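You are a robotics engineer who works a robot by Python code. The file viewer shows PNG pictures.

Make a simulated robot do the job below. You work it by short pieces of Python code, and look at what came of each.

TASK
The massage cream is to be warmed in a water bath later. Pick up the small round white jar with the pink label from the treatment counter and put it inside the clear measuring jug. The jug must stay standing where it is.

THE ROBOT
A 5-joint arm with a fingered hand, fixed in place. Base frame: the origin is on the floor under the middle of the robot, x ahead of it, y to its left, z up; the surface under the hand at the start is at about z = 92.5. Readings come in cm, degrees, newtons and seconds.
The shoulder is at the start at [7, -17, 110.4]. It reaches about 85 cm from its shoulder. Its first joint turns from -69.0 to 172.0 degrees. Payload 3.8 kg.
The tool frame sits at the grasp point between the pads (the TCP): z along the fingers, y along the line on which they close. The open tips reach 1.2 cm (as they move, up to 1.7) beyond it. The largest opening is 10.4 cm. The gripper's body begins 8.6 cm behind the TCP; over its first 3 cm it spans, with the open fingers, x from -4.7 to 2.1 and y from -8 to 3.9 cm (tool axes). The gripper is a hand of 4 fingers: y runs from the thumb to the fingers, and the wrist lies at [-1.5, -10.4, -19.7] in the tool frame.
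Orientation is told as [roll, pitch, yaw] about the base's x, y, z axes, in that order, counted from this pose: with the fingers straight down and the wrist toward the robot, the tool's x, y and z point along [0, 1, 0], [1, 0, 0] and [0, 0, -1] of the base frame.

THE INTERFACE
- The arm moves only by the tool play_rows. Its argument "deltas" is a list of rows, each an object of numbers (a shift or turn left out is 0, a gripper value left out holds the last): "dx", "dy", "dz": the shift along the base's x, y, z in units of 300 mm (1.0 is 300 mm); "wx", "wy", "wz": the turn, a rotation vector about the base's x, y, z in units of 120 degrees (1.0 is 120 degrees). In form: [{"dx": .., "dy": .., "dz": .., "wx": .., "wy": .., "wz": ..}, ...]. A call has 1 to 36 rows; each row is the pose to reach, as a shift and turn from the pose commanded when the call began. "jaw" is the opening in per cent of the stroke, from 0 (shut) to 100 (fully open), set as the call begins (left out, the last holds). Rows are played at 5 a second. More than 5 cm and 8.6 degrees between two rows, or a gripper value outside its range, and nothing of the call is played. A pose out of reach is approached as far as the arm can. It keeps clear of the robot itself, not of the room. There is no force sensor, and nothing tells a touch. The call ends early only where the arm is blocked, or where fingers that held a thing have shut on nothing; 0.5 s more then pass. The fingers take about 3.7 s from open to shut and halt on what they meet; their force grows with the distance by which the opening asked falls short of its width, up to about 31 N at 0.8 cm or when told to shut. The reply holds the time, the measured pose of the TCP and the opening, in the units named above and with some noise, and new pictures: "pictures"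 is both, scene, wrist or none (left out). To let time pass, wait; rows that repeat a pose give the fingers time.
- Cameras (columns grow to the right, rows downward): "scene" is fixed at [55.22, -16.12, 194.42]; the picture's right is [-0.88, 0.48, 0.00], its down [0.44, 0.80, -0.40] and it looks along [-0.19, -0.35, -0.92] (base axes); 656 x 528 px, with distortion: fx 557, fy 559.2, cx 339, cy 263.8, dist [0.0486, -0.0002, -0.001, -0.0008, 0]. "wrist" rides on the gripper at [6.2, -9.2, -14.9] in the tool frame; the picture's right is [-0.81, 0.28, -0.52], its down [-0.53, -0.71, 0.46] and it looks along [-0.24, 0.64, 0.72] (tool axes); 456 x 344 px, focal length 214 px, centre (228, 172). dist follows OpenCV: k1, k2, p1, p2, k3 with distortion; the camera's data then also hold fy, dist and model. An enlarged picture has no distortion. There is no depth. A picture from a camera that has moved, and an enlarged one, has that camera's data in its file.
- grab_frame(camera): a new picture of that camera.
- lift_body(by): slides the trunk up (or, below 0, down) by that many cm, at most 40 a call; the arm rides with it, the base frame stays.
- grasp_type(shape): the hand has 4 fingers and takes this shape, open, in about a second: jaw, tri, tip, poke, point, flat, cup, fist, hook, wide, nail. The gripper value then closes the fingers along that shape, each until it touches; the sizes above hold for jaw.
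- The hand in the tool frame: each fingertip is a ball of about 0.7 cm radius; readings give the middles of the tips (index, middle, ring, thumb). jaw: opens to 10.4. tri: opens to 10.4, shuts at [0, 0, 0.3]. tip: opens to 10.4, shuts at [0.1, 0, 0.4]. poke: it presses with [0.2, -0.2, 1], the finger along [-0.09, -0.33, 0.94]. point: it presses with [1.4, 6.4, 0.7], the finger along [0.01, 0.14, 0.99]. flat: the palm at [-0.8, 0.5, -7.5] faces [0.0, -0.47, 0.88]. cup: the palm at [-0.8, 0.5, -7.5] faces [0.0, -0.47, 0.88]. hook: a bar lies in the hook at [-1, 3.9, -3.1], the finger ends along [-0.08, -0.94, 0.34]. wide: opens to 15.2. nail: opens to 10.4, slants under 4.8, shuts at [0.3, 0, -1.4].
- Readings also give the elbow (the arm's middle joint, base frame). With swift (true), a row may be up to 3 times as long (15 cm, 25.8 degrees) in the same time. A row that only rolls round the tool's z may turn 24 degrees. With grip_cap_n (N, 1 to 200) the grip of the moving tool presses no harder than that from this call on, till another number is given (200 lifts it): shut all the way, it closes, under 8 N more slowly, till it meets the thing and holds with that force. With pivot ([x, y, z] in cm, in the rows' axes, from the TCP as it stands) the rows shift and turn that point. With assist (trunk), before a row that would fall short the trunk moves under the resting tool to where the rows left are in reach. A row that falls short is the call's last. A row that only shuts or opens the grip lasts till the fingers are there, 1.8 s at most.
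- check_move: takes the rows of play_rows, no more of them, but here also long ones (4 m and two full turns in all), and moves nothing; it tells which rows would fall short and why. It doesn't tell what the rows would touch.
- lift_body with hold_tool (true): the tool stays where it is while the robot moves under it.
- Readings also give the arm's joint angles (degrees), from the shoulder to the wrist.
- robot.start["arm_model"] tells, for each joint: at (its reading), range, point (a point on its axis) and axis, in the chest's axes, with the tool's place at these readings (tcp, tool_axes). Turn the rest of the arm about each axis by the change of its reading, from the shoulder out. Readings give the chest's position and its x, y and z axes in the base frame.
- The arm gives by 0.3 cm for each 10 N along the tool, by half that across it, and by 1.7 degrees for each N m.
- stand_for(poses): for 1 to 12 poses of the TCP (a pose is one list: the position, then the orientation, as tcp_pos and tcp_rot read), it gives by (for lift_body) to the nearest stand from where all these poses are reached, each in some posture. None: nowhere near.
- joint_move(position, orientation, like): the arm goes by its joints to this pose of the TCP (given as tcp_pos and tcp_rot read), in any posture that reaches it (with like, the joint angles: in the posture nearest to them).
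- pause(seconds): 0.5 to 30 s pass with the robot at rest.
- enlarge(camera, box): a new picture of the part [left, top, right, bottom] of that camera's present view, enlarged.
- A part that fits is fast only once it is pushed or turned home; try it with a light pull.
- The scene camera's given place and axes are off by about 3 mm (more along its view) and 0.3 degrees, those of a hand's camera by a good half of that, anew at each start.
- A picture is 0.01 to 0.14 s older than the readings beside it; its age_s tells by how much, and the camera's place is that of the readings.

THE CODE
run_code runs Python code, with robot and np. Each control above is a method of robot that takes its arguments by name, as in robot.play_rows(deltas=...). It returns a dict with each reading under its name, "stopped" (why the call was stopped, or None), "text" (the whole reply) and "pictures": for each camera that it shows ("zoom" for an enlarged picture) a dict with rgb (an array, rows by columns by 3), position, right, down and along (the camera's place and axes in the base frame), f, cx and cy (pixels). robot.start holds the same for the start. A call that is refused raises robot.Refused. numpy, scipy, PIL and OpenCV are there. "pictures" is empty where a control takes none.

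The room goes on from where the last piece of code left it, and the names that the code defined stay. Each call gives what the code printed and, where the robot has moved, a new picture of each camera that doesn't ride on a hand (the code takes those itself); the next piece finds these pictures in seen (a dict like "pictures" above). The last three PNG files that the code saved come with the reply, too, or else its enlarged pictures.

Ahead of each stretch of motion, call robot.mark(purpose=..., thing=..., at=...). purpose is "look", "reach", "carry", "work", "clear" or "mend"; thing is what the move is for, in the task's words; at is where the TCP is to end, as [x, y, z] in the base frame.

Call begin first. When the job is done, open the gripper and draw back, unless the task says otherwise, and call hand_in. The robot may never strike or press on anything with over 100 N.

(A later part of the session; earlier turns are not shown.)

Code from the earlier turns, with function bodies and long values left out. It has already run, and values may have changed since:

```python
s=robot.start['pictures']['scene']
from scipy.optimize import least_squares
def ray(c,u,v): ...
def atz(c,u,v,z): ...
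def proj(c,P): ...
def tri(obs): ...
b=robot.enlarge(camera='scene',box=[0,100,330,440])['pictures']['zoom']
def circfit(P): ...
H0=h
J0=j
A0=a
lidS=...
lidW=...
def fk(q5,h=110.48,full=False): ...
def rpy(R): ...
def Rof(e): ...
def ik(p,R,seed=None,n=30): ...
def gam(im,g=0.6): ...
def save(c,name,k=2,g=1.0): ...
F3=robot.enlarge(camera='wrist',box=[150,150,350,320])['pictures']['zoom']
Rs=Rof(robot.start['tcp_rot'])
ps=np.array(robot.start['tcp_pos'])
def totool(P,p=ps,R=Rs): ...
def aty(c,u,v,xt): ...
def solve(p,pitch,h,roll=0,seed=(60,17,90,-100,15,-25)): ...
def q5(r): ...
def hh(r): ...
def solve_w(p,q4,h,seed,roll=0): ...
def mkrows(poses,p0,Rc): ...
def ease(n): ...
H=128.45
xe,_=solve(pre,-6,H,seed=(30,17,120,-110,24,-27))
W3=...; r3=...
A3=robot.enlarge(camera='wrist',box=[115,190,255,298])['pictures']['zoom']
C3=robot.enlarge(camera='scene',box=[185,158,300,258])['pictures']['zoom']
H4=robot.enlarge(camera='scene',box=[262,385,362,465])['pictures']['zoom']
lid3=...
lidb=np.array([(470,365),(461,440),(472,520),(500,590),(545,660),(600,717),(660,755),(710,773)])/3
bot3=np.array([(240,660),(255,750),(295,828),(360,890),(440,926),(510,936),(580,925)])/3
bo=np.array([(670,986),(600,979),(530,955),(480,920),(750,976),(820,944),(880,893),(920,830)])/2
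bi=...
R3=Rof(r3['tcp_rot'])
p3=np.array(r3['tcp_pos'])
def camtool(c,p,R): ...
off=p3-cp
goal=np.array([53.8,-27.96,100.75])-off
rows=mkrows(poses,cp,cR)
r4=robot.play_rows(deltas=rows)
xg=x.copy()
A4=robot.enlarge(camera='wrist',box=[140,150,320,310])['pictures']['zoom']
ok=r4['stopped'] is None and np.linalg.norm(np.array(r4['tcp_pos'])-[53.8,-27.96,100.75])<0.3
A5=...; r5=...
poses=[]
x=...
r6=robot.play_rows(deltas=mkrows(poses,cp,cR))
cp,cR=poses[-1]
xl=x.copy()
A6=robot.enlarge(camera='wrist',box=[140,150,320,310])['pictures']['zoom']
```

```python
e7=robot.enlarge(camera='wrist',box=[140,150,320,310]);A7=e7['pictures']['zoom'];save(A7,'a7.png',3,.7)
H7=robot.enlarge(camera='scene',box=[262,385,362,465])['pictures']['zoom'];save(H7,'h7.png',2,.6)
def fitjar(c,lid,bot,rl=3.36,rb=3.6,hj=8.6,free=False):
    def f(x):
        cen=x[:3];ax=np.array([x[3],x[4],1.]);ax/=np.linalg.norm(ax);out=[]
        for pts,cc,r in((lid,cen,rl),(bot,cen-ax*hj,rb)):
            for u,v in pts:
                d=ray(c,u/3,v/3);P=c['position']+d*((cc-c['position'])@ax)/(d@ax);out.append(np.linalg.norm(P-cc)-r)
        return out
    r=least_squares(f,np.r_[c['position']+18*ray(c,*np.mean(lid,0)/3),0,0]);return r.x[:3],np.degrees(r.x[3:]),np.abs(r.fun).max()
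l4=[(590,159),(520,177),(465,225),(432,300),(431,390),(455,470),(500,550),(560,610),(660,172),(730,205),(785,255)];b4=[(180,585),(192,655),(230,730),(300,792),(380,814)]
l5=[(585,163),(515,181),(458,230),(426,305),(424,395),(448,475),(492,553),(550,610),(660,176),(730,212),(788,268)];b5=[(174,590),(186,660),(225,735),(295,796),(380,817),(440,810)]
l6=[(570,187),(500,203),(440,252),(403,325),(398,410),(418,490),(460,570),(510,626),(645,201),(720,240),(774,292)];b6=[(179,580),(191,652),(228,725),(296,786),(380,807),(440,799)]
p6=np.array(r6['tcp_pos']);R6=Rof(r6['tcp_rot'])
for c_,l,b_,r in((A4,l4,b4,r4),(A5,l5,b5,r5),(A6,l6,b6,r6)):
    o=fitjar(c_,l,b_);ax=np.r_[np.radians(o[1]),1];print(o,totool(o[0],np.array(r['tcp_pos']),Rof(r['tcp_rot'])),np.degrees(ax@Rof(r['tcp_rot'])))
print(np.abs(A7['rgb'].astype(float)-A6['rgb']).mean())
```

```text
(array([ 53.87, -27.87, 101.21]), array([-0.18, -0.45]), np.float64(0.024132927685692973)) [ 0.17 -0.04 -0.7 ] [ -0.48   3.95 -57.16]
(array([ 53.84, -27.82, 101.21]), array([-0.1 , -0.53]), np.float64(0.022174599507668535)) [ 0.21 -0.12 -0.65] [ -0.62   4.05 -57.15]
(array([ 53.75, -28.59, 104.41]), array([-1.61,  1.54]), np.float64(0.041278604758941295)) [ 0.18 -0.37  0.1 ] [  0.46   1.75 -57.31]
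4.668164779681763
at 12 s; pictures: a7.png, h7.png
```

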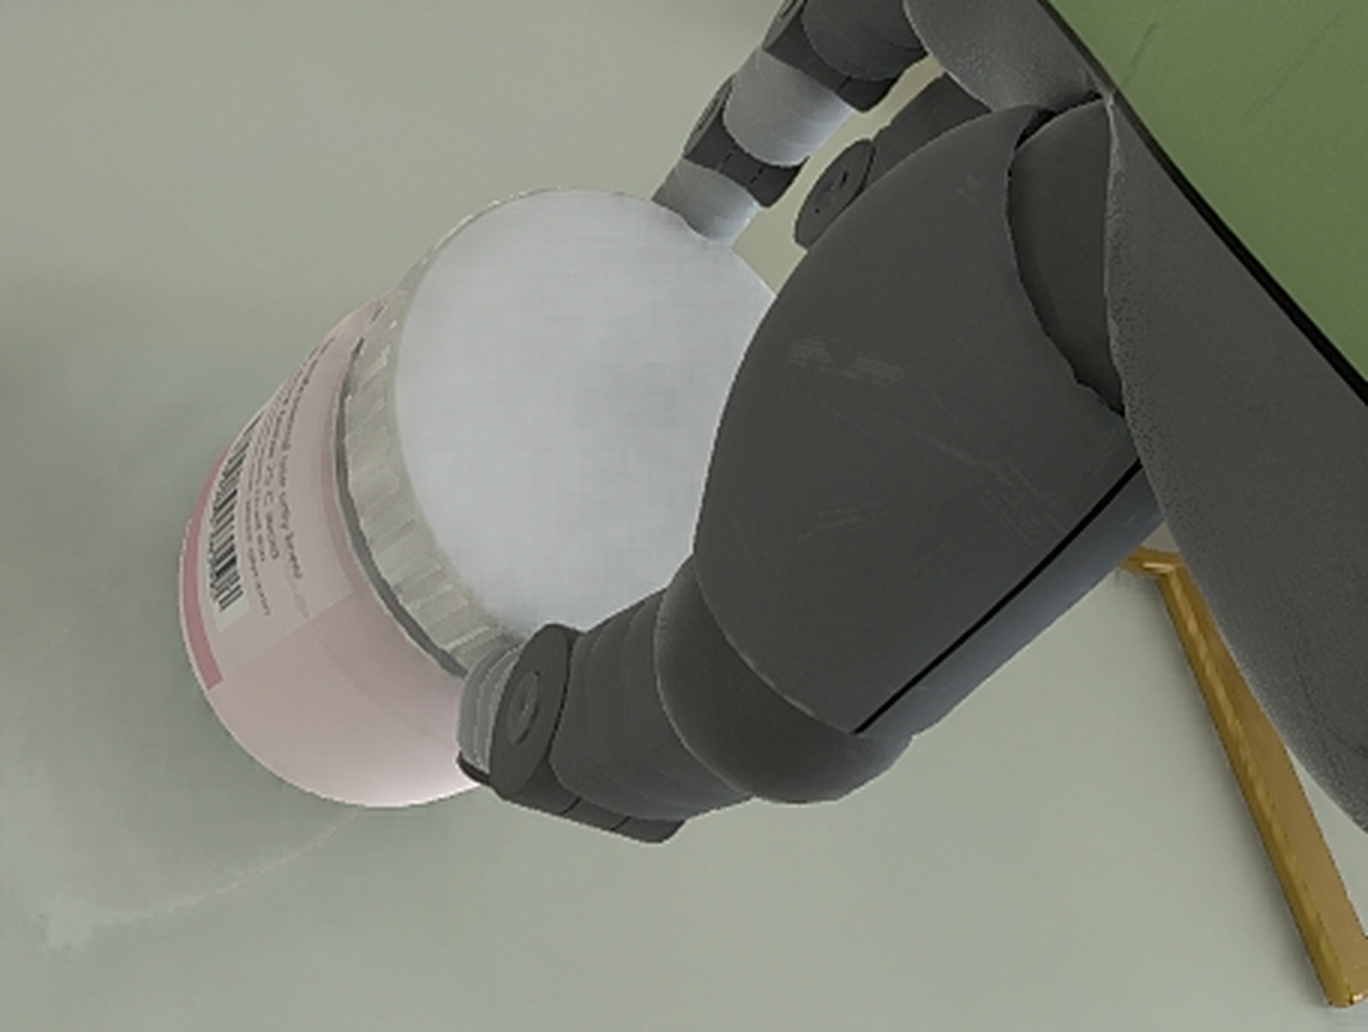

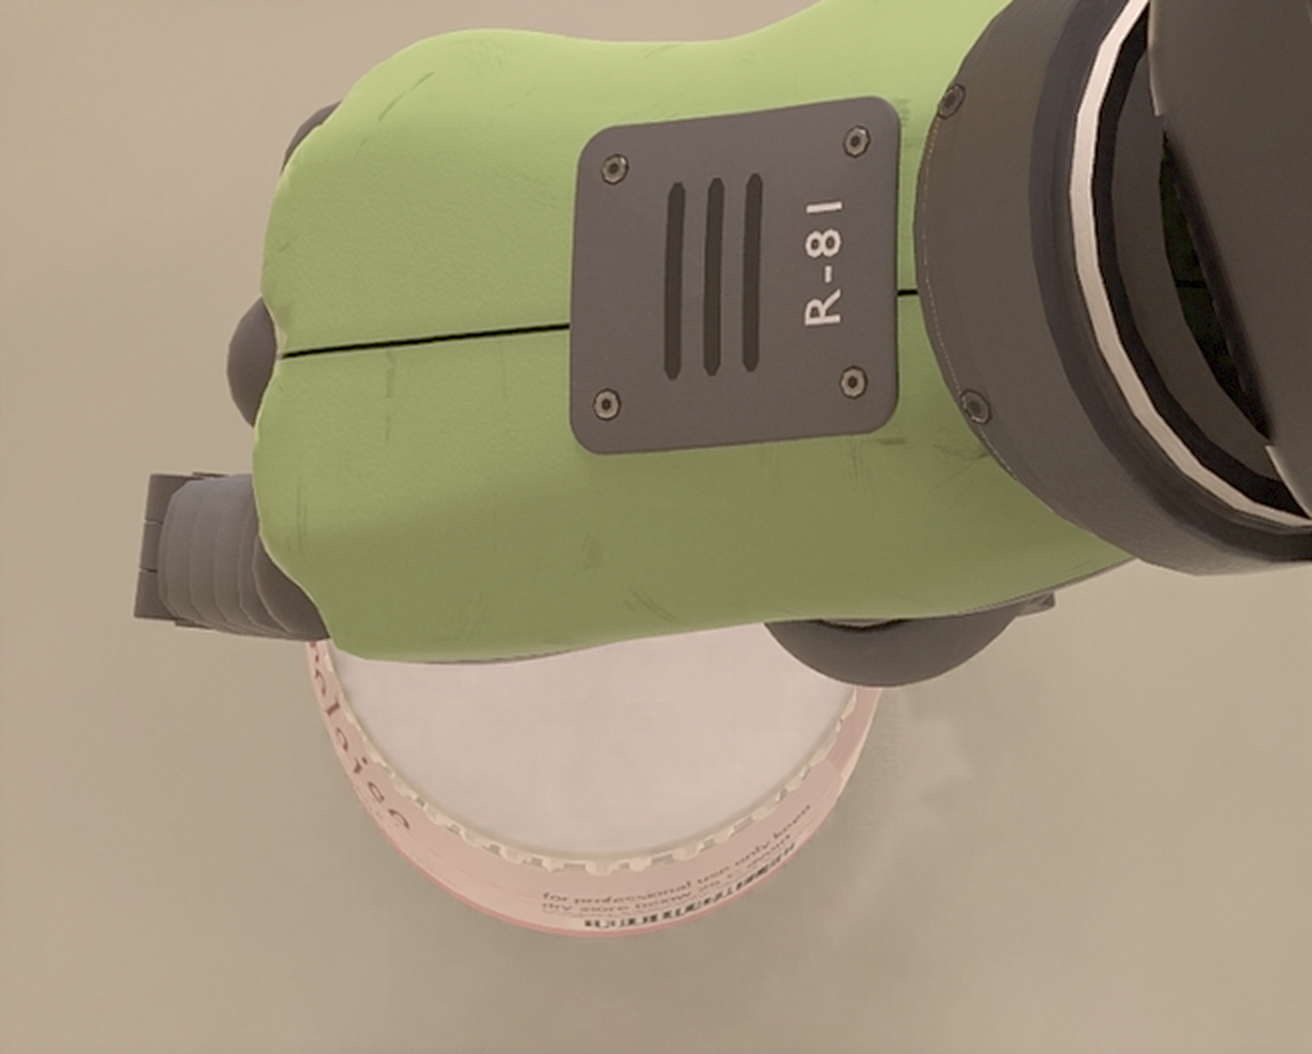

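```python
robot.mark(purpose='mend',thing='small round white jar with the pink label (slid in the pinch; grip it anew)',at=[54.0,-28.8,100.45])
poses=[];x=xl.copy()
for t in ease(5):
    p=cp+np.array([0,0,-3.2*t]);x,e=solve(p,-4+2*t,H,seed=x);poses.append(fk(x[:5],H))
r7=robot.play_rows(deltas=mkrows(poses,cp,cR));print(r7['text']);cp,cR=poses[-1]
A7=robot.enlarge(camera='wrist',box=[140,150,320,310])['pictures']['zoom'];save(A7,'a7.png',3,.7)
poses=[(cp,cR)]*2
for t in ease(4):
    p=cp+np.array([0.05,0.13,-0.9])*t;x,e=solve(p,-2,H,seed=x);poses.append(fk(x[:5],H))
r8=robot.play_rows(deltas=mkrows(poses,cp,cR),jaw=70);print(r8['text']);cp,cR=poses[-1];xg=x.copy()
A8=robot.enlarge(camera='wrist',box=[140,150,320,310])['pictures']['zoom'];save(A8,'a8.png',3,.7)
H8=robot.enlarge(camera='scene',box=[262,385,362,465])['pictures']['zoom'];save(H8,'h8.png',2,.6)
```

```text
max step [np.float64(0.9471999999999667), np.float64(0.6157740497740924)]
time: 13.6
tcp_pos: [53.8, -29.07, 101.44]
tcp_rot: [-0.2, -2.2, -29.8]
grip_width: 5.9
shape: tip
fingertips: [[0.0, 3.6, 0.36], [-0.89, -0.31, -5.92], [-2.48, -0.37, -6.58], [0.14, -3.86, 0.26]]
joint angles: [25.4, 18.6, 0.0, 116.8, 0.0, -107.4, 27.1]
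elbow: [23.53, -27.8, 100.67]
joints allow a turn about the tool's z of: [0.0, 0.0]
trunk travel left (down, up): [-73.6, 20.4]
chest position: [0.07, -0.05, 128.38]
chest axes: [[1.0, 0.0, -0.0003], [0.0, 1.0, 0.0004], [0.0003, -0.0004, 1.0]]
max step [np.float64(0.3130579386108874), np.float64(0.18860403830231282)]
time: 15.8
tcp_pos: [53.83, -28.8, 100.49]
tcp_rot: [0.1, -2.1, -29.7]
grip_width: 7.33
shape: tip
fingertips: [[-0.01, 4.37, 0.41], [-0.92, -0.37, -4.78], [-2.5, -0.66, -5.56], [-0.03, -4.48, 0.33]]
joint angles: [24.2, 18.5, 0.0, 116.4, 0.0, -105.9, 27.4]
elbow: [22.98, -27.73, 100.28]
joints allow a turn about the tool's z of: [0.0, 0.0]
trunk travel left (down, up): [-73.6, 20.4]
chest position: [0.04, -0.02, 128.38]
chest axes: [[1.0, 0.0, 0.0], [0.0, 1.0, 0.0002], [0.0, -0.0002, 1.0]]
at 16 s; pictures: scene, a7.png, a8.png, h8.png
```

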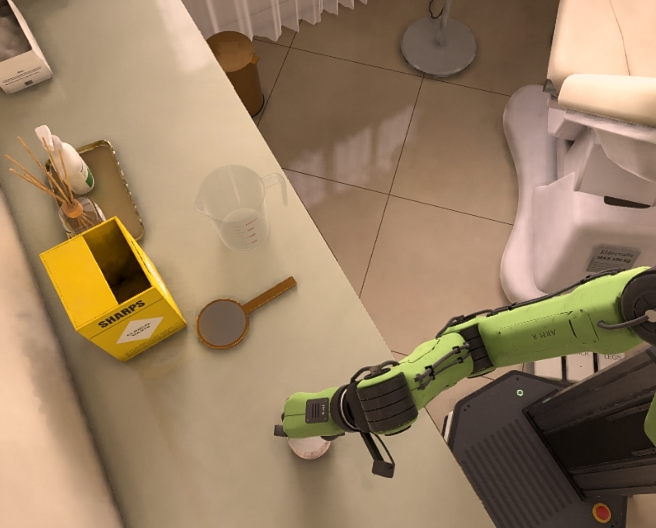

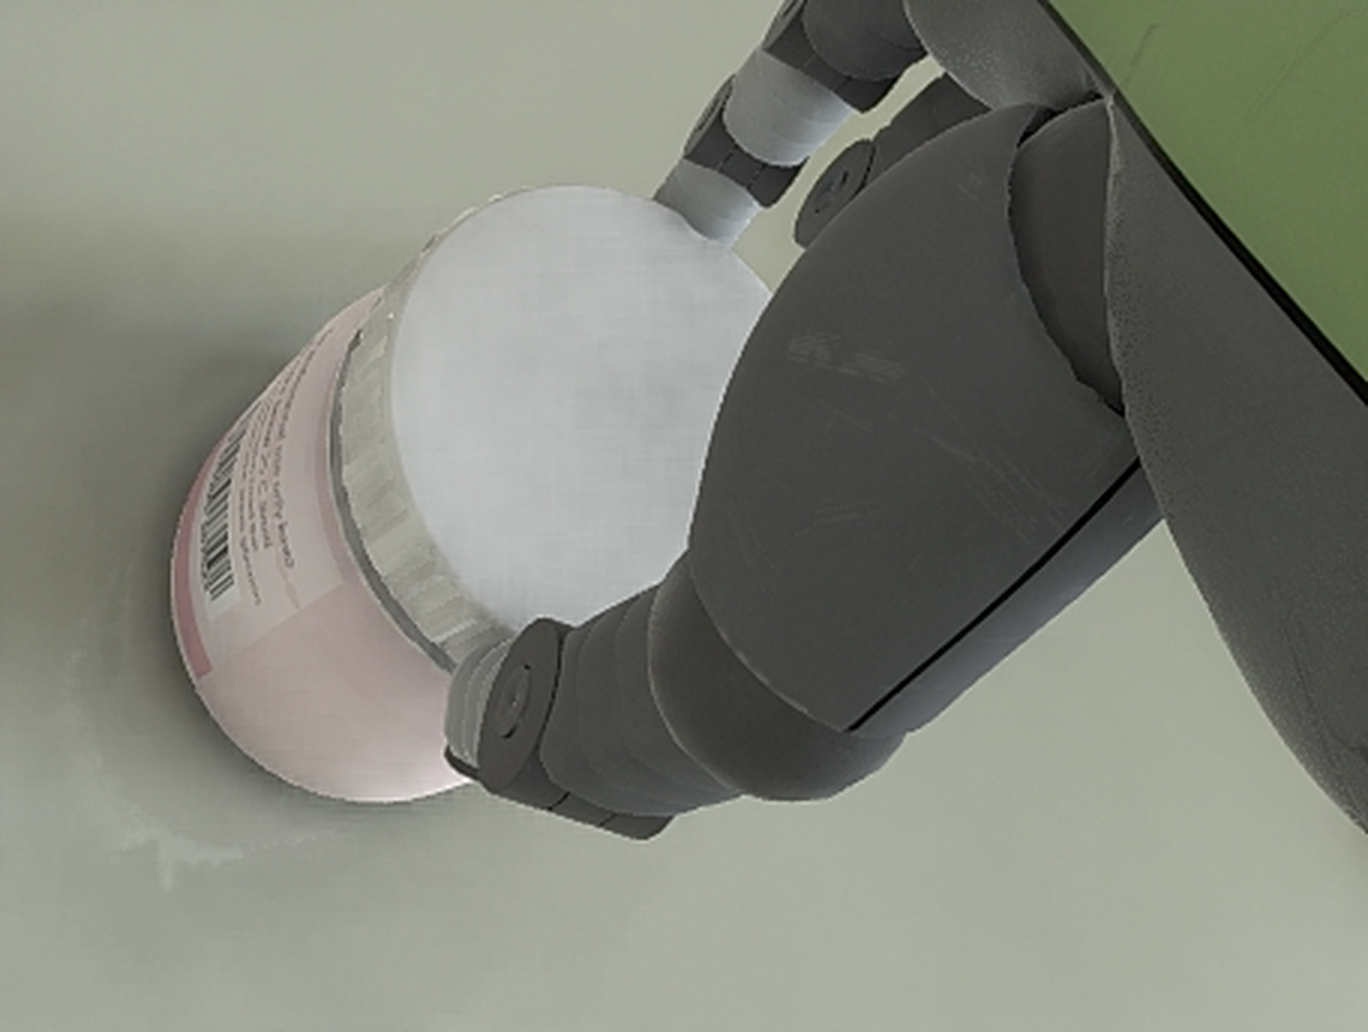

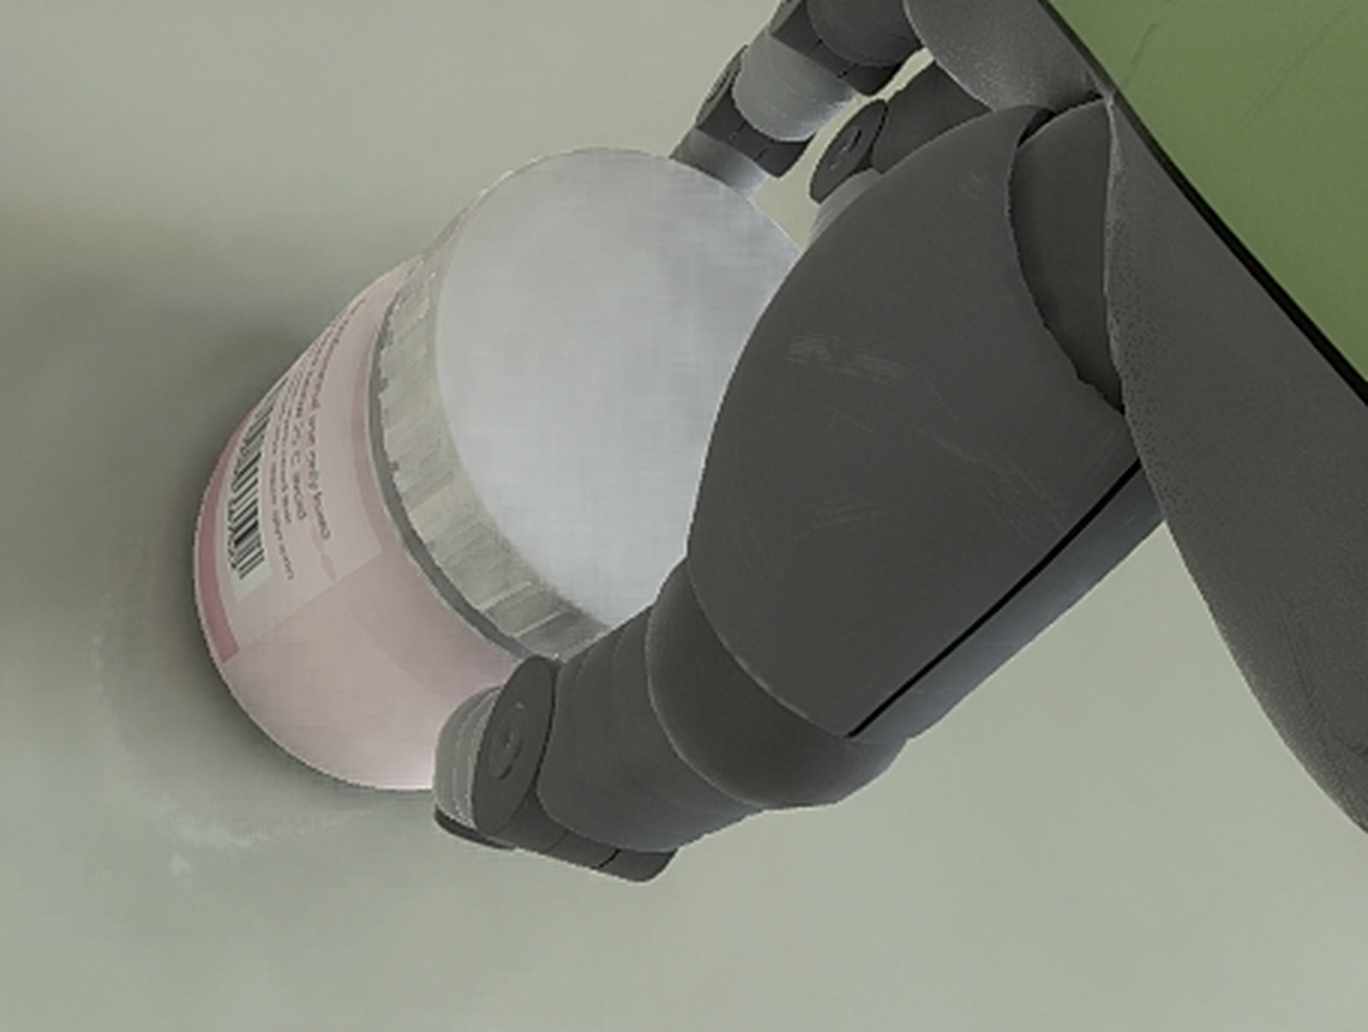

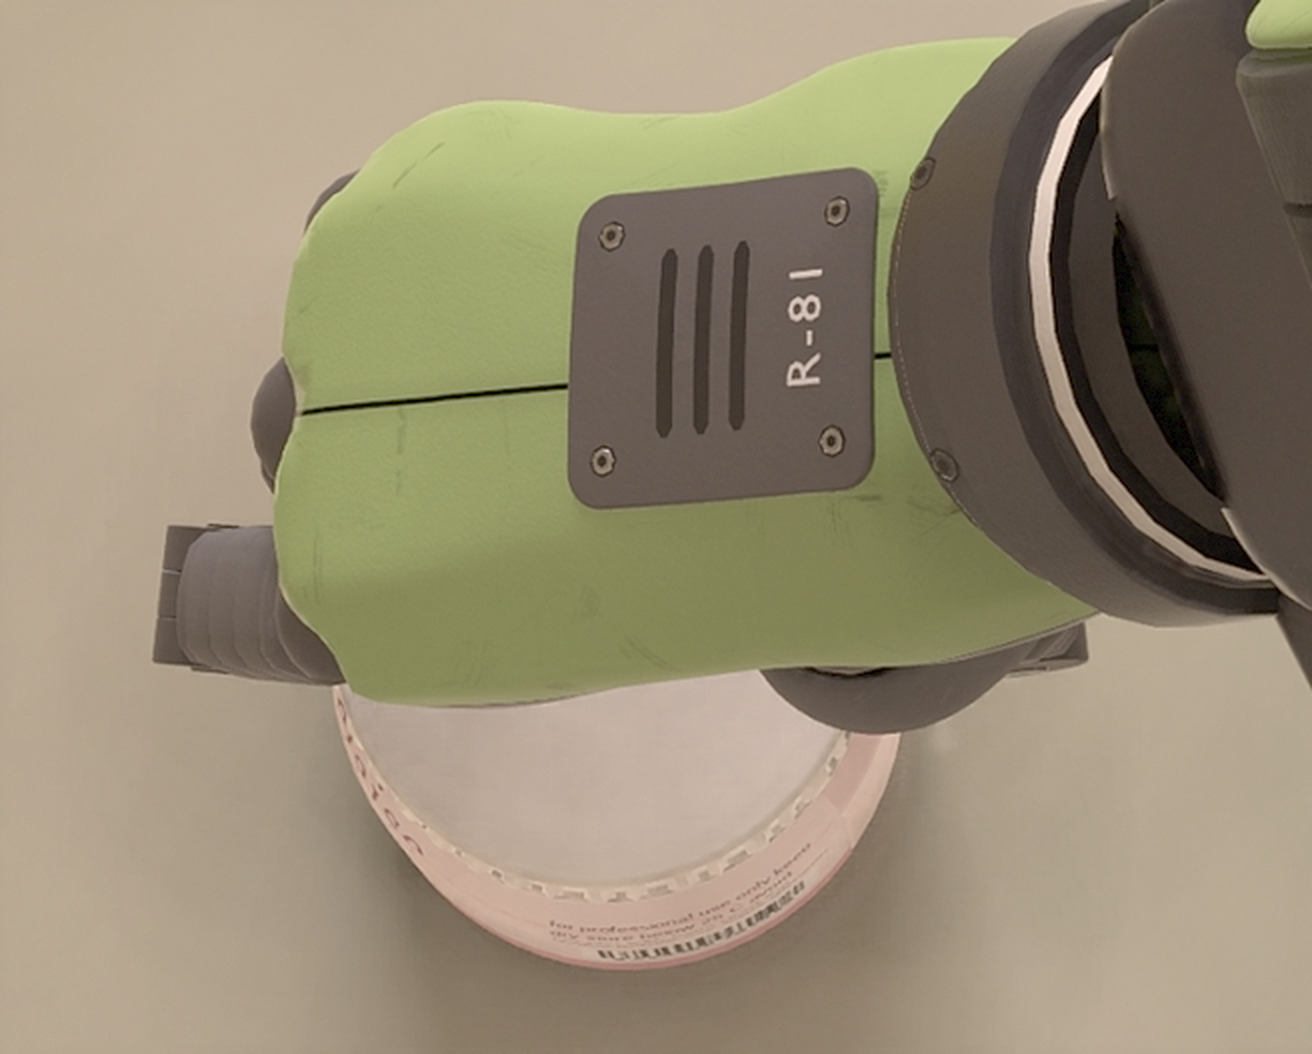

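```python
l8=[(605,148),(535,163),(472,210),(438,285),(435,375),(458,460),(503,540),(565,603),(675,160),(745,196),(802,249)];b8=[(195,560),(207,630),(245,705),(315,768),(400,790)]
o=fitjar(A8,l8,b8);jt=totool(o[0],np.array(r8['tcp_pos']),Rof(r8['tcp_rot']));print(o,jt)
if abs(jt[0])<0.5:
    r9=robot.play_rows(deltas=[{'dx':0}]*12,jaw=0,grip_cap_n=200);print(r9['text'])
    A9=robot.enlarge(camera='wrist',box=[140,150,320,310])['pictures']['zoom'];save(A9,'a9.png',3,.7)
    H9=robot.enlarge(camera='scene',box=[262,385,362,465])['pictures']['zoom'];save(H9,'h9.png',2,.6)
```

```text
(array([ 53.86, -28.69, 101.32]), array([-0.1, -0.1]), np.float64(0.02568232064483489)) [ 0.11  0.   -0.83]
time: 19.5
tcp_pos: [53.85, -28.76, 100.37]
tcp_rot: [0.2, -1.8, -29.7]
grip_width: 4.91
shape: tip
fingertips: [[-0.29, 3.82, 0.28], [-0.89, -0.15, -5.74], [-2.48, -0.43, -6.57], [1.01, -3.41, 0.32]]
joint angles: [24.2, 18.4, 0.0, 116.4, 0.0, -106.1, 27.4]
elbow: [23.15, -27.9, 100.16]
joints allow a turn about the tool's z of: [0.0, 0.0]
trunk travel left (down, up): [-73.6, 20.4]
chest position: [0.07, -0.03, 128.38]
chest axes: [[1.0, 0.0, -0.0002], [0.0, 1.0, 0.0003], [0.0002, -0.0003, 1.0]]
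at 20 s; pictures: scene, a9.png, h9.png
```

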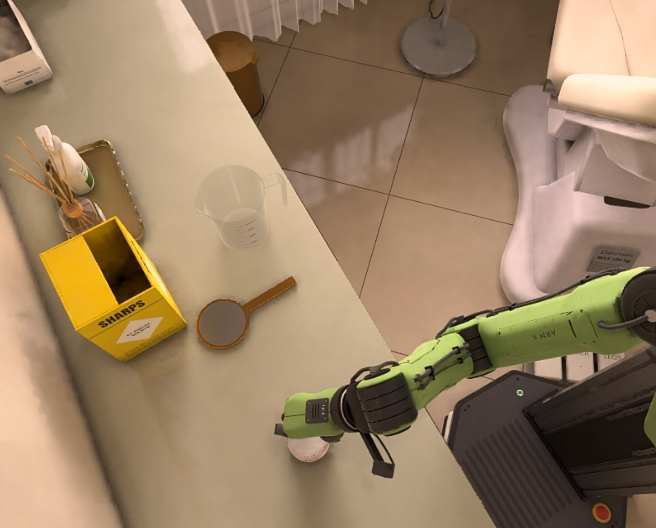

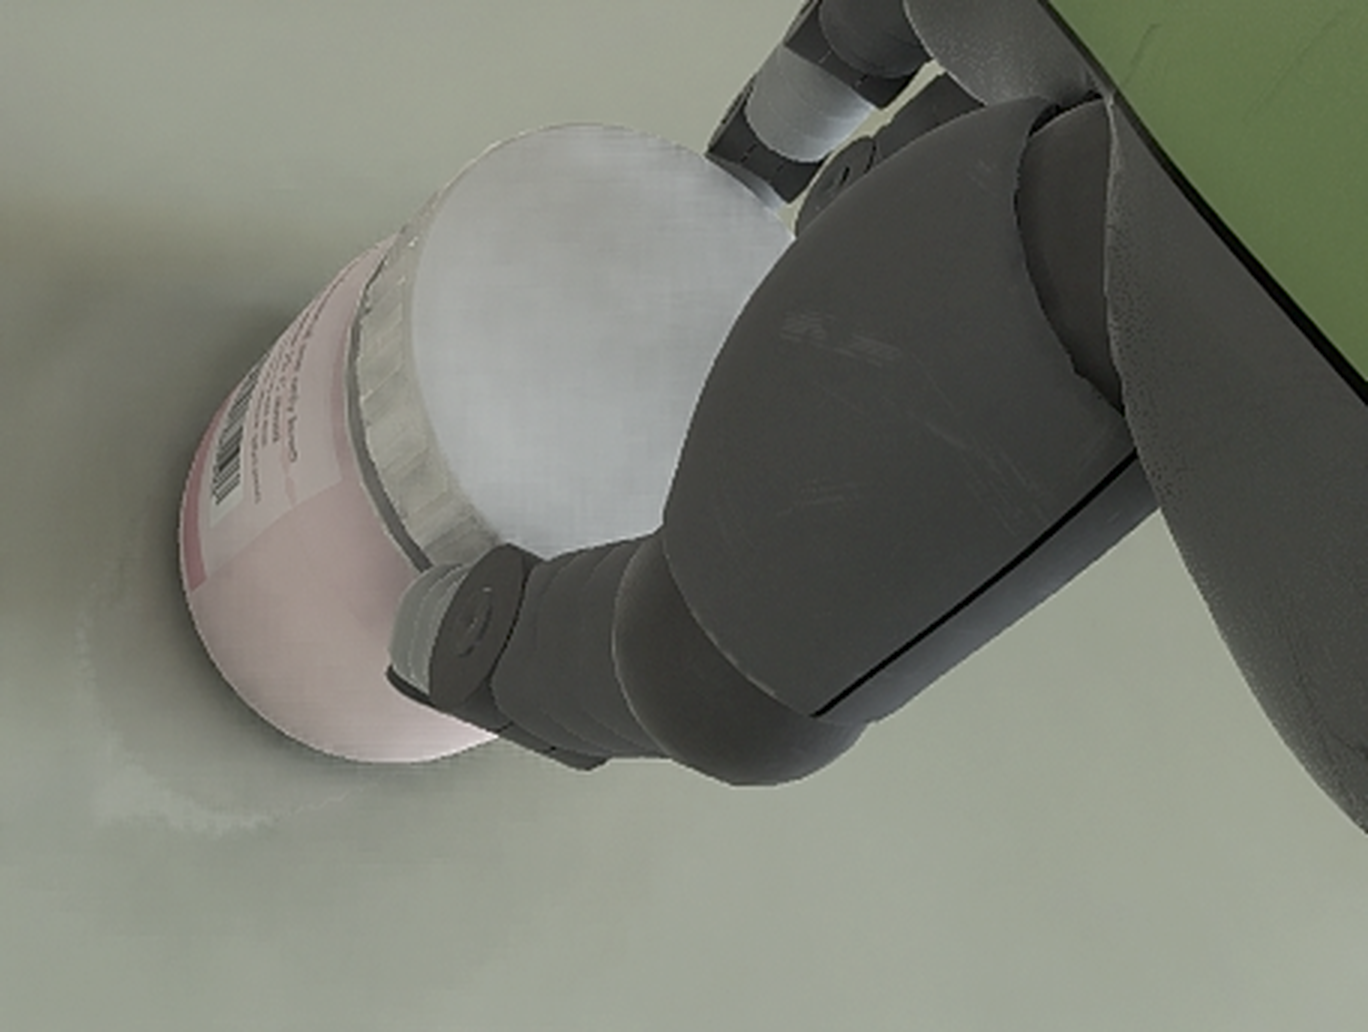

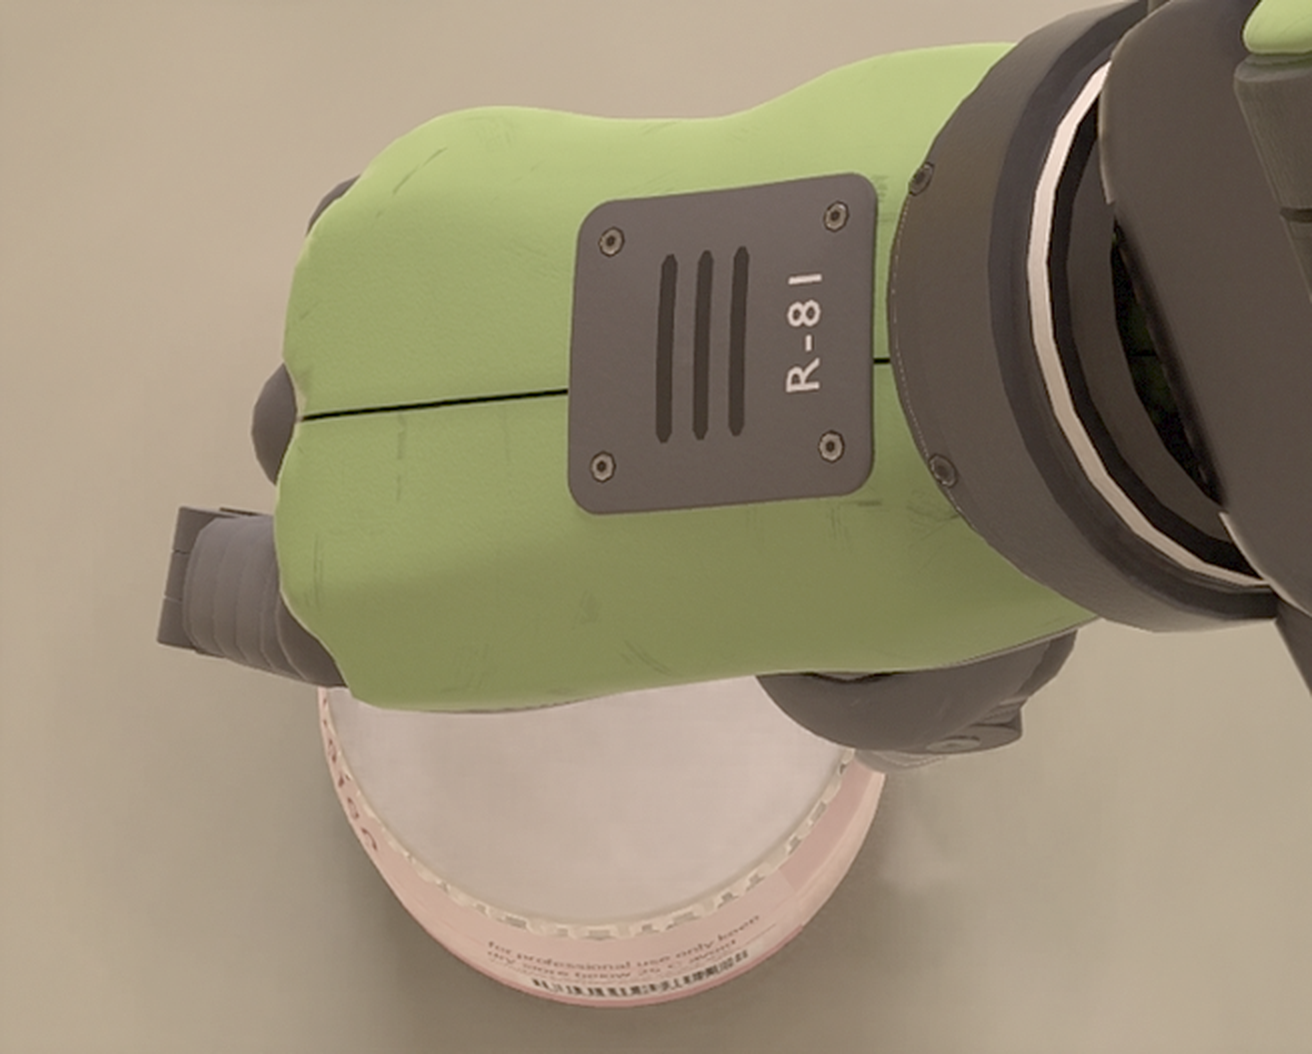

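```python
l9=[(585,123),(515,138),(452,185),(416,260),(412,350),(434,435),(478,520),(655,135),(725,170),(793,236)];b9=[(179,540),(191,610),(229,683),(300,742),(385,763),(450,756)]
o=fitjar(A9,l9,b9);print(o,totool(o[0],np.array(r9['tcp_pos']),Rof(r9['tcp_rot'])))
robot.mark(purpose='carry',thing='small round white jar with the pink label, into the clear measuring jug',at=[47.0,-71.4,100.9])
poses=[];x=xg.copy()
for t in ease(7):
    p=cp+np.array([0,-0.8*t*t,3.0*t]);x,e=solve(p,-2-t,H,seed=x);poses.append(fk(x[:5],H))
print(x)
r10=robot.play_rows(deltas=mkrows(poses,cp,cR),grip_cap_n=22);print(r10['text']);cp,cR=poses[-1];xl=x.copy()
A10=robot.enlarge(camera='wrist',box=[140,150,320,310])['pictures']['zoom'];save(A10,'a10.png',3,.7)
H10=robot.enlarge(camera='scene',box=[262,385,362,465])['pictures']['zoom'];save(H10,'h10.png',2,.6)
```

```text
(array([ 54.13, -28.34, 101.32]), array([-0.7 , -0.03]), np.float64(0.03813761762340295)) [ 0.5   0.07 -0.95]
[  27.73   19.67  117.52 -110.07   27.63  -31.29]
max step [np.float64(0.6607957742431498), np.float64(0.5239172720830947)]
time: 21.2
tcp_pos: [54.0, -29.66, 103.39]
tcp_rot: [-0.1, -2.9, -31.2]
grip_width: 5.35
shape: tip
fingertips: [[-0.07, 3.73, 0.43], [-0.89, -0.15, -5.74], [-2.48, -0.43, -6.57], [0.0, -3.74, 0.29]]
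joint angles: [27.8, 19.6, 0.0, 117.6, 0.0, -110.4, 27.5]
elbow: [24.48, -28.53, 101.45]
joints allow a turn about the tool's z of: [0.0, 0.0]
trunk travel left (down, up): [-73.6, 20.4]
chest position: [0.09, -0.06, 128.38]
chest axes: [[1.0, 0.0, -0.0004], [0.0, 1.0, 0.0005], [0.0004, -0.0005, 1.0]]
at 21 s; pictures: scene, a10.png, h10.png
```

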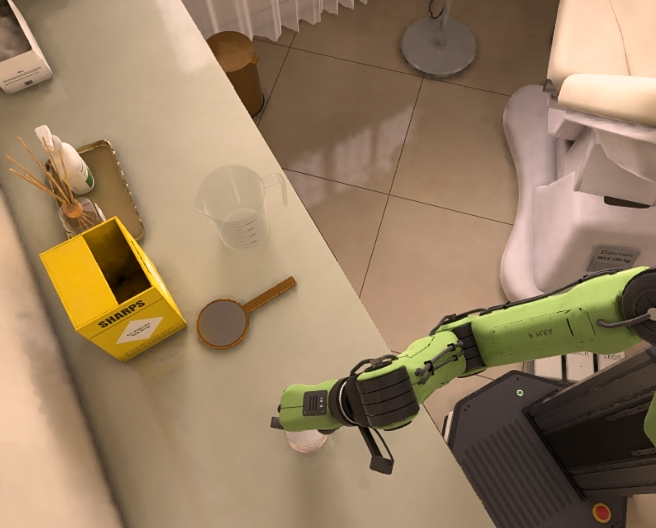

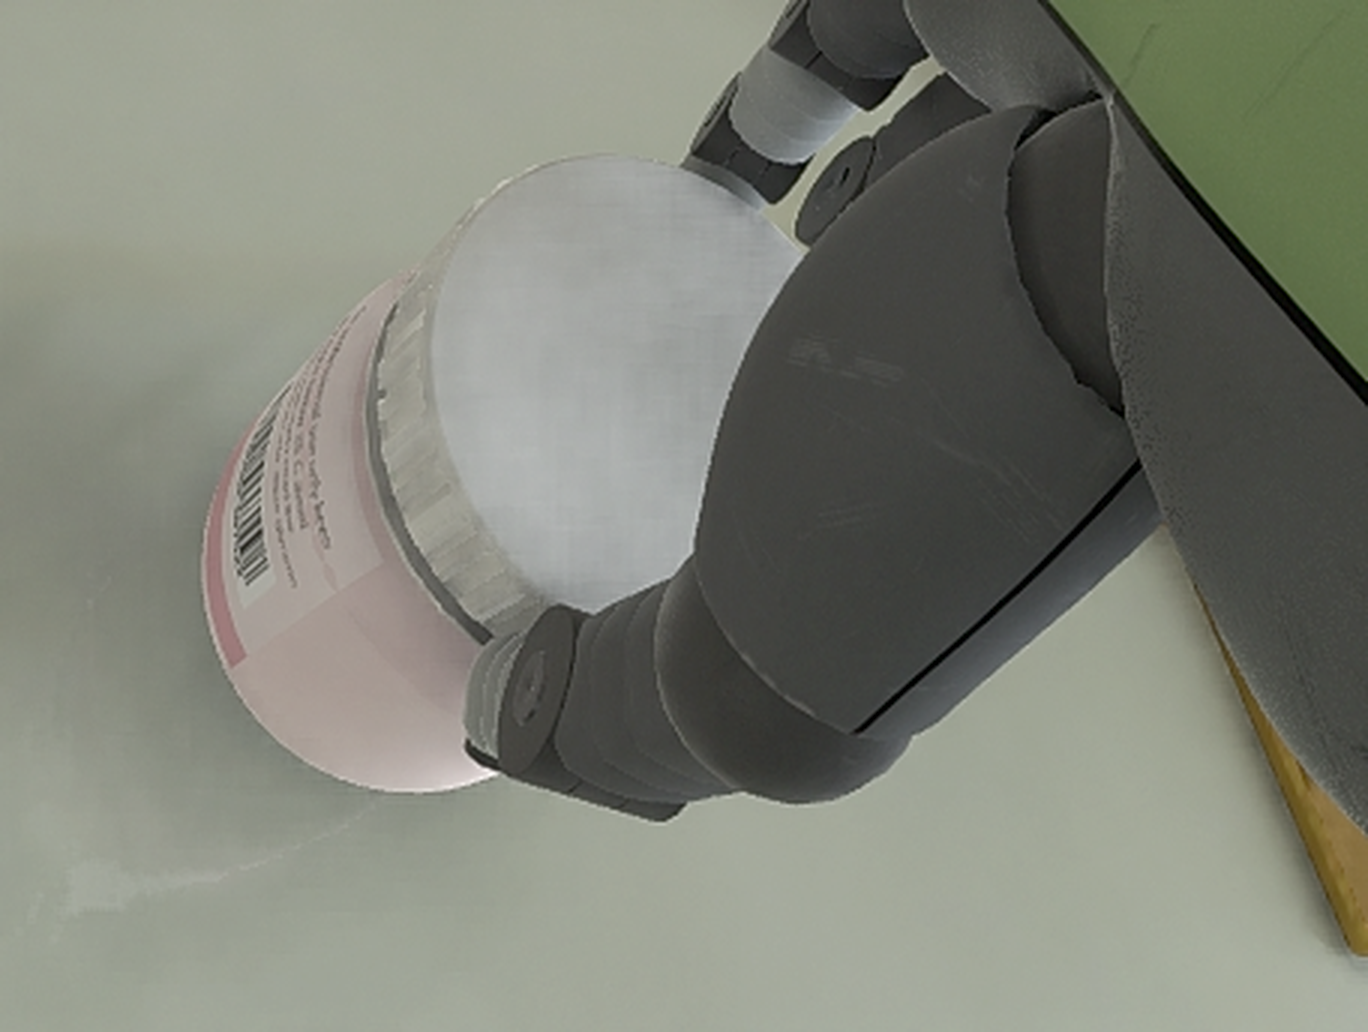

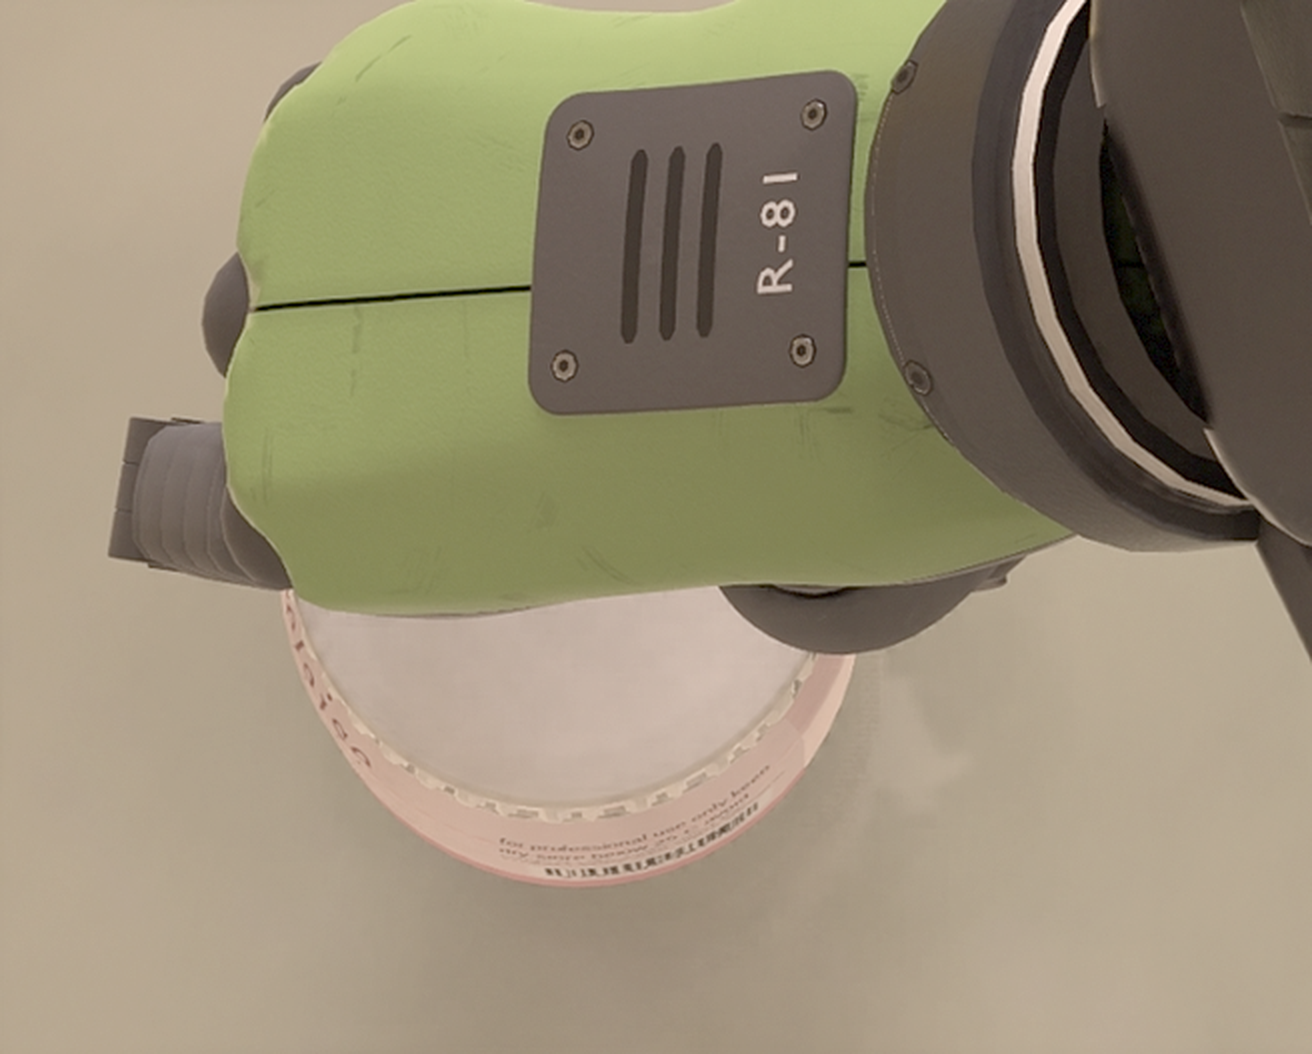

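```python
l10=[(603,154),(533,169),(470,216),(435,290),(432,380),(455,465),(500,545),(545,594),(675,166),(745,202),(801,253)];b10=[(202,565),(214,635),(252,708),(322,771),(410,793),(465,787)]
o=fitjar(A10,l10,b10);print(o,totool(o[0],np.array(r10['tcp_pos']),Rof(r10['tcp_rot'])))
above=np.array([47.0,-71.45,117.3])
B=np.array([cp,[54,-38,107.0],[53,-48,119.5],[49.5,-60,119.5],above])
from math import comb
def bez(B,t): n=len(B)-1;return sum(comb(n,i)*t**i*(1-t)**(n-i)*B[i] for i in range(n+1))
poses=[];x=xl.copy()
for t in ease(24):
    p=bez(B,t);x,e=solve(p,-3,H,seed=x);pp,RR,pts=fk(x[:5],H,True);poses.append((pp,RR));print(p,x,pts[2])
rows=mkrows(poses,cp,cR);print(robot.check_move(deltas=rows)['text']);xa=x.copy()
```

```text
(array([ 53.97, -29.45, 104.13]), array([-0.19,  1.27]), np.float64(0.03578069752800106)) [ 0.16 -0.1  -0.75]
[ 53.94 -29.68 103.53] [  27.85   19.89  117.42 -110.2    27.92  -31.68] [ 24.52 -28.49 101.62]
[ 53.94 -30.18 103.76] [  28.21   20.52  117.14 -110.6    28.75  -32.82] [ 24.63 -28.84 101.84]
[ 53.94 -30.99 104.16] [  28.85   21.54  116.66 -111.31   30.03  -34.66] [ 24.83 -29.4  102.23]
[ 53.92 -32.08 104.77] [  29.82   22.89  115.98 -112.35   31.69  -37.17] [ 25.12 -30.15 102.8 ]
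[ 53.88 -33.43 105.61] [  31.14   24.55  115.06 -113.71   33.61  -40.27] [ 25.5  -31.05 103.57]
[ 53.8  -35.04 106.68] [  32.83   26.48  113.84 -115.35   35.67  -43.92] [ 25.96 -32.08 104.54]
[ 53.68 -36.89 107.95] [  34.86   28.63  112.25 -117.12   37.74  -47.99] [ 26.45 -33.21 105.71]
[ 53.5  -38.94 109.39] [  37.15   30.97  110.25 -118.86   39.67  -52.35] [ 26.93 -34.41 107.05]
[ 53.25 -41.19 110.92] [  39.6    33.44  107.8  -120.36   41.36  -56.82] [ 27.34 -35.65 108.53]
[ 52.92 -43.61 112.46] [  42.1    35.99  104.91 -121.42   42.73  -61.25] [ 27.61 -36.89 110.07]
[ 52.53 -46.16 113.92] [  44.52   38.57  101.6  -121.92   43.77  -65.48] [ 27.72 -38.11 111.62]
[ 52.06 -48.81 115.24] [  46.78   41.12   97.95 -121.76   44.48  -69.41] [ 27.66 -39.26 113.11]
[ 51.53 -51.52 116.33] [  48.82   43.56   94.02 -120.94   44.91  -72.97] [ 27.46 -40.34 114.5 ]
[ 50.96 -54.24 117.19] [  50.63   45.87   89.87 -119.5    45.11  -76.1 ] [ 27.15 -41.3  115.76]
[ 50.37 -56.92 117.78] [  52.2    47.97   85.58 -117.51   45.1   -78.79] [ 26.77 -42.16 116.88]
[ 49.77 -59.52 118.12] [  53.6    49.84   81.2  -115.05   44.89  -80.99] [ 26.37 -42.89 117.86]
[ 49.2  -61.98 118.25] [  54.87   51.47   76.83 -112.25   44.46  -82.69] [ 26.   -43.5  118.72]
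[ 48.66 -64.25 118.21] [  56.07   52.83   72.55 -109.24   43.79  -83.87] [ 25.67 -43.99 119.48]
[ 48.18 -66.29 118.07] [  57.24   53.94   68.47 -106.15   42.9   -84.56] [ 25.4  -44.38 120.14]
[ 47.77 -68.04 117.86] [  58.36   54.81   64.72 -103.18   41.84  -84.81] [ 25.2  -44.68 120.73]
[ 47.44 -69.48 117.65] [  59.42   55.47   61.47 -100.5    40.71  -84.75] [ 25.07 -44.91 121.22]
[ 47.2  -70.55 117.47] [ 60.31  55.92  58.91 -98.35  39.67 -84.52] [ 24.99 -45.06 121.62]
[ 47.05 -71.22 117.34] [ 60.92  56.2   57.24 -96.92  38.93 -84.29] [ 24.94 -45.15 121.88]
[ 47.   -71.45 117.3 ] [ 61.15  56.29  56.65 -96.42  38.65 -84.19] [ 24.93 -45.18 121.97]
max step [np.float64(2.992907996287082), np.float64(4.476278319828291)]
would fall short: row 7, 8, 9, 10, 11, 12, 13, 14, 15, 16, 17, 18, 19, 20, 21, 22, 23, 24 (row 7: joint 4 at its end (1 is at the shoulder); short by 2.2 cm and 4.0 degrees; another posture of the arm reaches the last pose; with assist the robot looks for a place from which the rows are in reach)
fingertips at the last pose, as now bent (base frame): [[47.3, -75.2, 117.1], [46.0, -71.1, 123.1], [44.4, -71.0, 123.9], [46.5, -67.8, 116.8]]
at 21 s; pictures: scene
```

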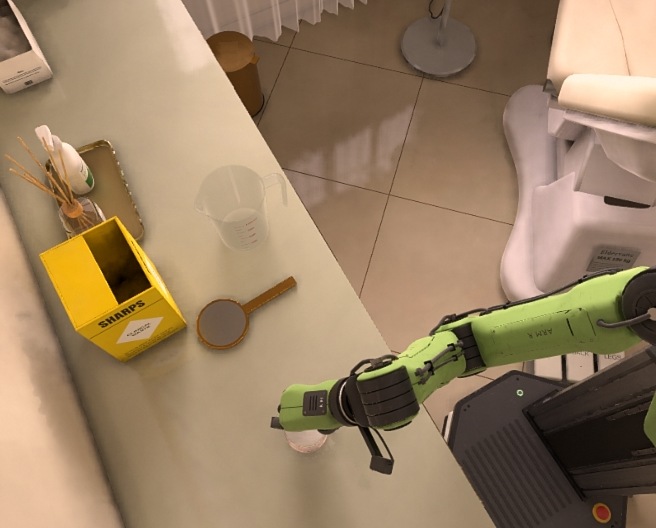

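```python
B=np.array([cp,[56.5,-39,105.5],[58,-49,116.5],[51.5,-61,120.0],above])
poses=[];x=xl.copy();wmin=0;clr=99
for t in ease(26):
    p=bez(B,t);x,e=solve(p,-3-4*np.sin(np.pi*t),H,seed=x);pp,RR,pts=fk(x[:5],H,True);poses.append((pp,RR));wmin=min(wmin,x[3])
    dh=max(0,np.linalg.norm(p[:2]-[47.1,-71.1])-7.2-3.7);dv=max(0,p[2]-8.3-107.1);clr=min(clr,np.hypot(dh,dv))
    print(p,x,round(np.hypot(dh,dv),1))
rows=mkrows(poses,cp,cR);ck=robot.check_move(deltas=rows);print(ck['text'],wmin,clr);xa=x.copy()
if 'would fall short' not in ck['text'] and wmin>-114 and clr>1.5:
    r11=robot.play_rows(deltas=rows,pictures='wrist');print(r11['text']);cp,cR=poses[-1]
    W11=r11['pictures']['wrist']
    A11=robot.enlarge(camera='wrist',box=[140,150,320,310])['pictures']['zoom'];save(A11,'a11.png',3,.7)
    B11=robot.enlarge(camera='wrist',box=[70,180,290,344])['pictures']['zoom'];save(B11,'b11.png',3,1)
    C11=robot.enlarge(camera='scene',box=[150,110,320,260])['pictures']['zoom'];save(C11,'c11.png',2,.8)
```

```text
[ 53.98 -29.67 103.5 ] [  27.81   19.86  117.36 -110.02   27.86  -31.59] 31.1
[ 54.11 -30.15 103.61] [  28.05   20.42  116.9  -109.91   28.51  -32.45] 30.6
[ 54.31 -30.91 103.83] [  28.48   21.3   116.16 -109.78   29.5   -33.82] 29.9
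[ 54.56 -31.94 104.18] [  29.13   22.47  115.15 -109.68   30.75  -35.62] 29.0
[ 54.85 -33.22 104.69] [  30.05   23.88  113.89 -109.67   32.16  -37.82] 27.8
[ 55.15 -34.71 105.39] [  31.24   25.5   112.39 -109.78   33.65  -40.34] 26.4
[ 55.42 -36.41 106.27] [  32.71   27.29  110.64 -110.01   35.12  -43.12] 24.8
[ 55.65 -38.29 107.33] [  34.44   29.22  108.66 -110.35   36.51  -46.13] 23.0
[ 55.8  -40.34 108.54] [  36.38   31.26  106.43 -110.74   37.75  -49.3 ] 21.1
[ 55.83 -42.52 109.85] [  38.49   33.39  103.96 -111.13   38.8   -52.58] 19.0
[ 55.73 -44.83 111.22] [  40.68   35.58  101.24 -111.45   39.66  -55.92] 16.8
[ 55.47 -47.23 112.57] [  42.9    37.8    98.28 -111.62   40.33  -59.27] 14.4
[ 55.06 -49.68 113.86] [  45.09   40.02   95.11 -111.6    40.82  -62.59] 11.9
[ 54.5  -52.17 115.03] [  47.18   42.21   91.74 -111.34   41.17  -65.84] 9.4
[ 53.81 -54.66 116.03] [  49.15   44.34   88.21 -110.81   41.41  -68.97] 6.9
[ 53.01 -57.09 116.84] [  50.96   46.37   84.55 -109.99   41.54  -71.92] 4.5
[ 52.15 -59.45 117.44] [  52.62   48.26   80.8  -108.9    41.58  -74.64] 2.7
[ 51.26 -61.69 117.83] [  54.13   49.98   77.02 -107.54   41.53  -77.07] 2.4
[ 50.38 -63.77 118.03] [  55.5    51.5    73.28 -105.96   41.37  -79.16] 2.6
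[ 49.56 -65.66 118.07] [  56.76   52.81   69.65 -104.22   41.08  -80.87] 2.7
[ 48.82 -67.33 117.99] [  57.91   53.9    66.24 -102.39   40.68  -82.18] 2.6
[ 48.19 -68.75 117.84] [  58.94   54.78   63.14 -100.59   40.19  -83.1 ] 2.4
[ 47.68 -69.9  117.65] [ 59.82  55.44  60.49 -98.96  39.65 -83.68] 2.2
[ 47.31 -70.74 117.47] [ 60.52  55.91  58.44 -97.62  39.15 -84.01] 2.1
[ 47.08 -71.27 117.35] [ 60.98  56.19  57.11 -96.73  38.79 -84.15] 1.9
[ 47.   -71.45 117.3 ] [ 61.15  56.29  56.65 -96.42  38.65 -84.19] 1.9
max step [np.float64(2.806116862273478), np.float64(3.359686813110229)]
every row is in reach
fingertips at the last pose, as now bent (base frame): [[47.3, -75.2, 117.1], [46.0, -71.1, 123.1], [44.4, -71.0, 123.9], [46.5, -67.8, 116.8]] -111.62030299893938 1.9000000000000057
time: 27.6
tcp_pos: [46.92, -71.5, 117.42]
tcp_rot: [-0.3, -3.2, -84.1]
grip_width: 5.43
shape: tip
fingertips: [[0.13, 3.71, 0.39], [-0.89, -0.15, -5.74], [-2.48, -0.43, -6.57], [0.09, -3.71, 0.25]]
joint angles: [60.9, 56.4, 0.0, 57.3, 0.0, -96.7, 38.5]
elbow: [24.92, -45.1, 122.32]
joints allow a turn about the tool's z of: [0.0, 0.0]
trunk travel left (down, up): [-73.6, 20.4]
chest position: [0.08, -0.09, 128.38]
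chest axes: [[1.0, 0.0, -0.0003], [0.0, 1.0, 0.0008], [0.0003, -0.0008, 1.0]]
at 28 s; pictures: scene, a11.png, b11.png, c11.png
```

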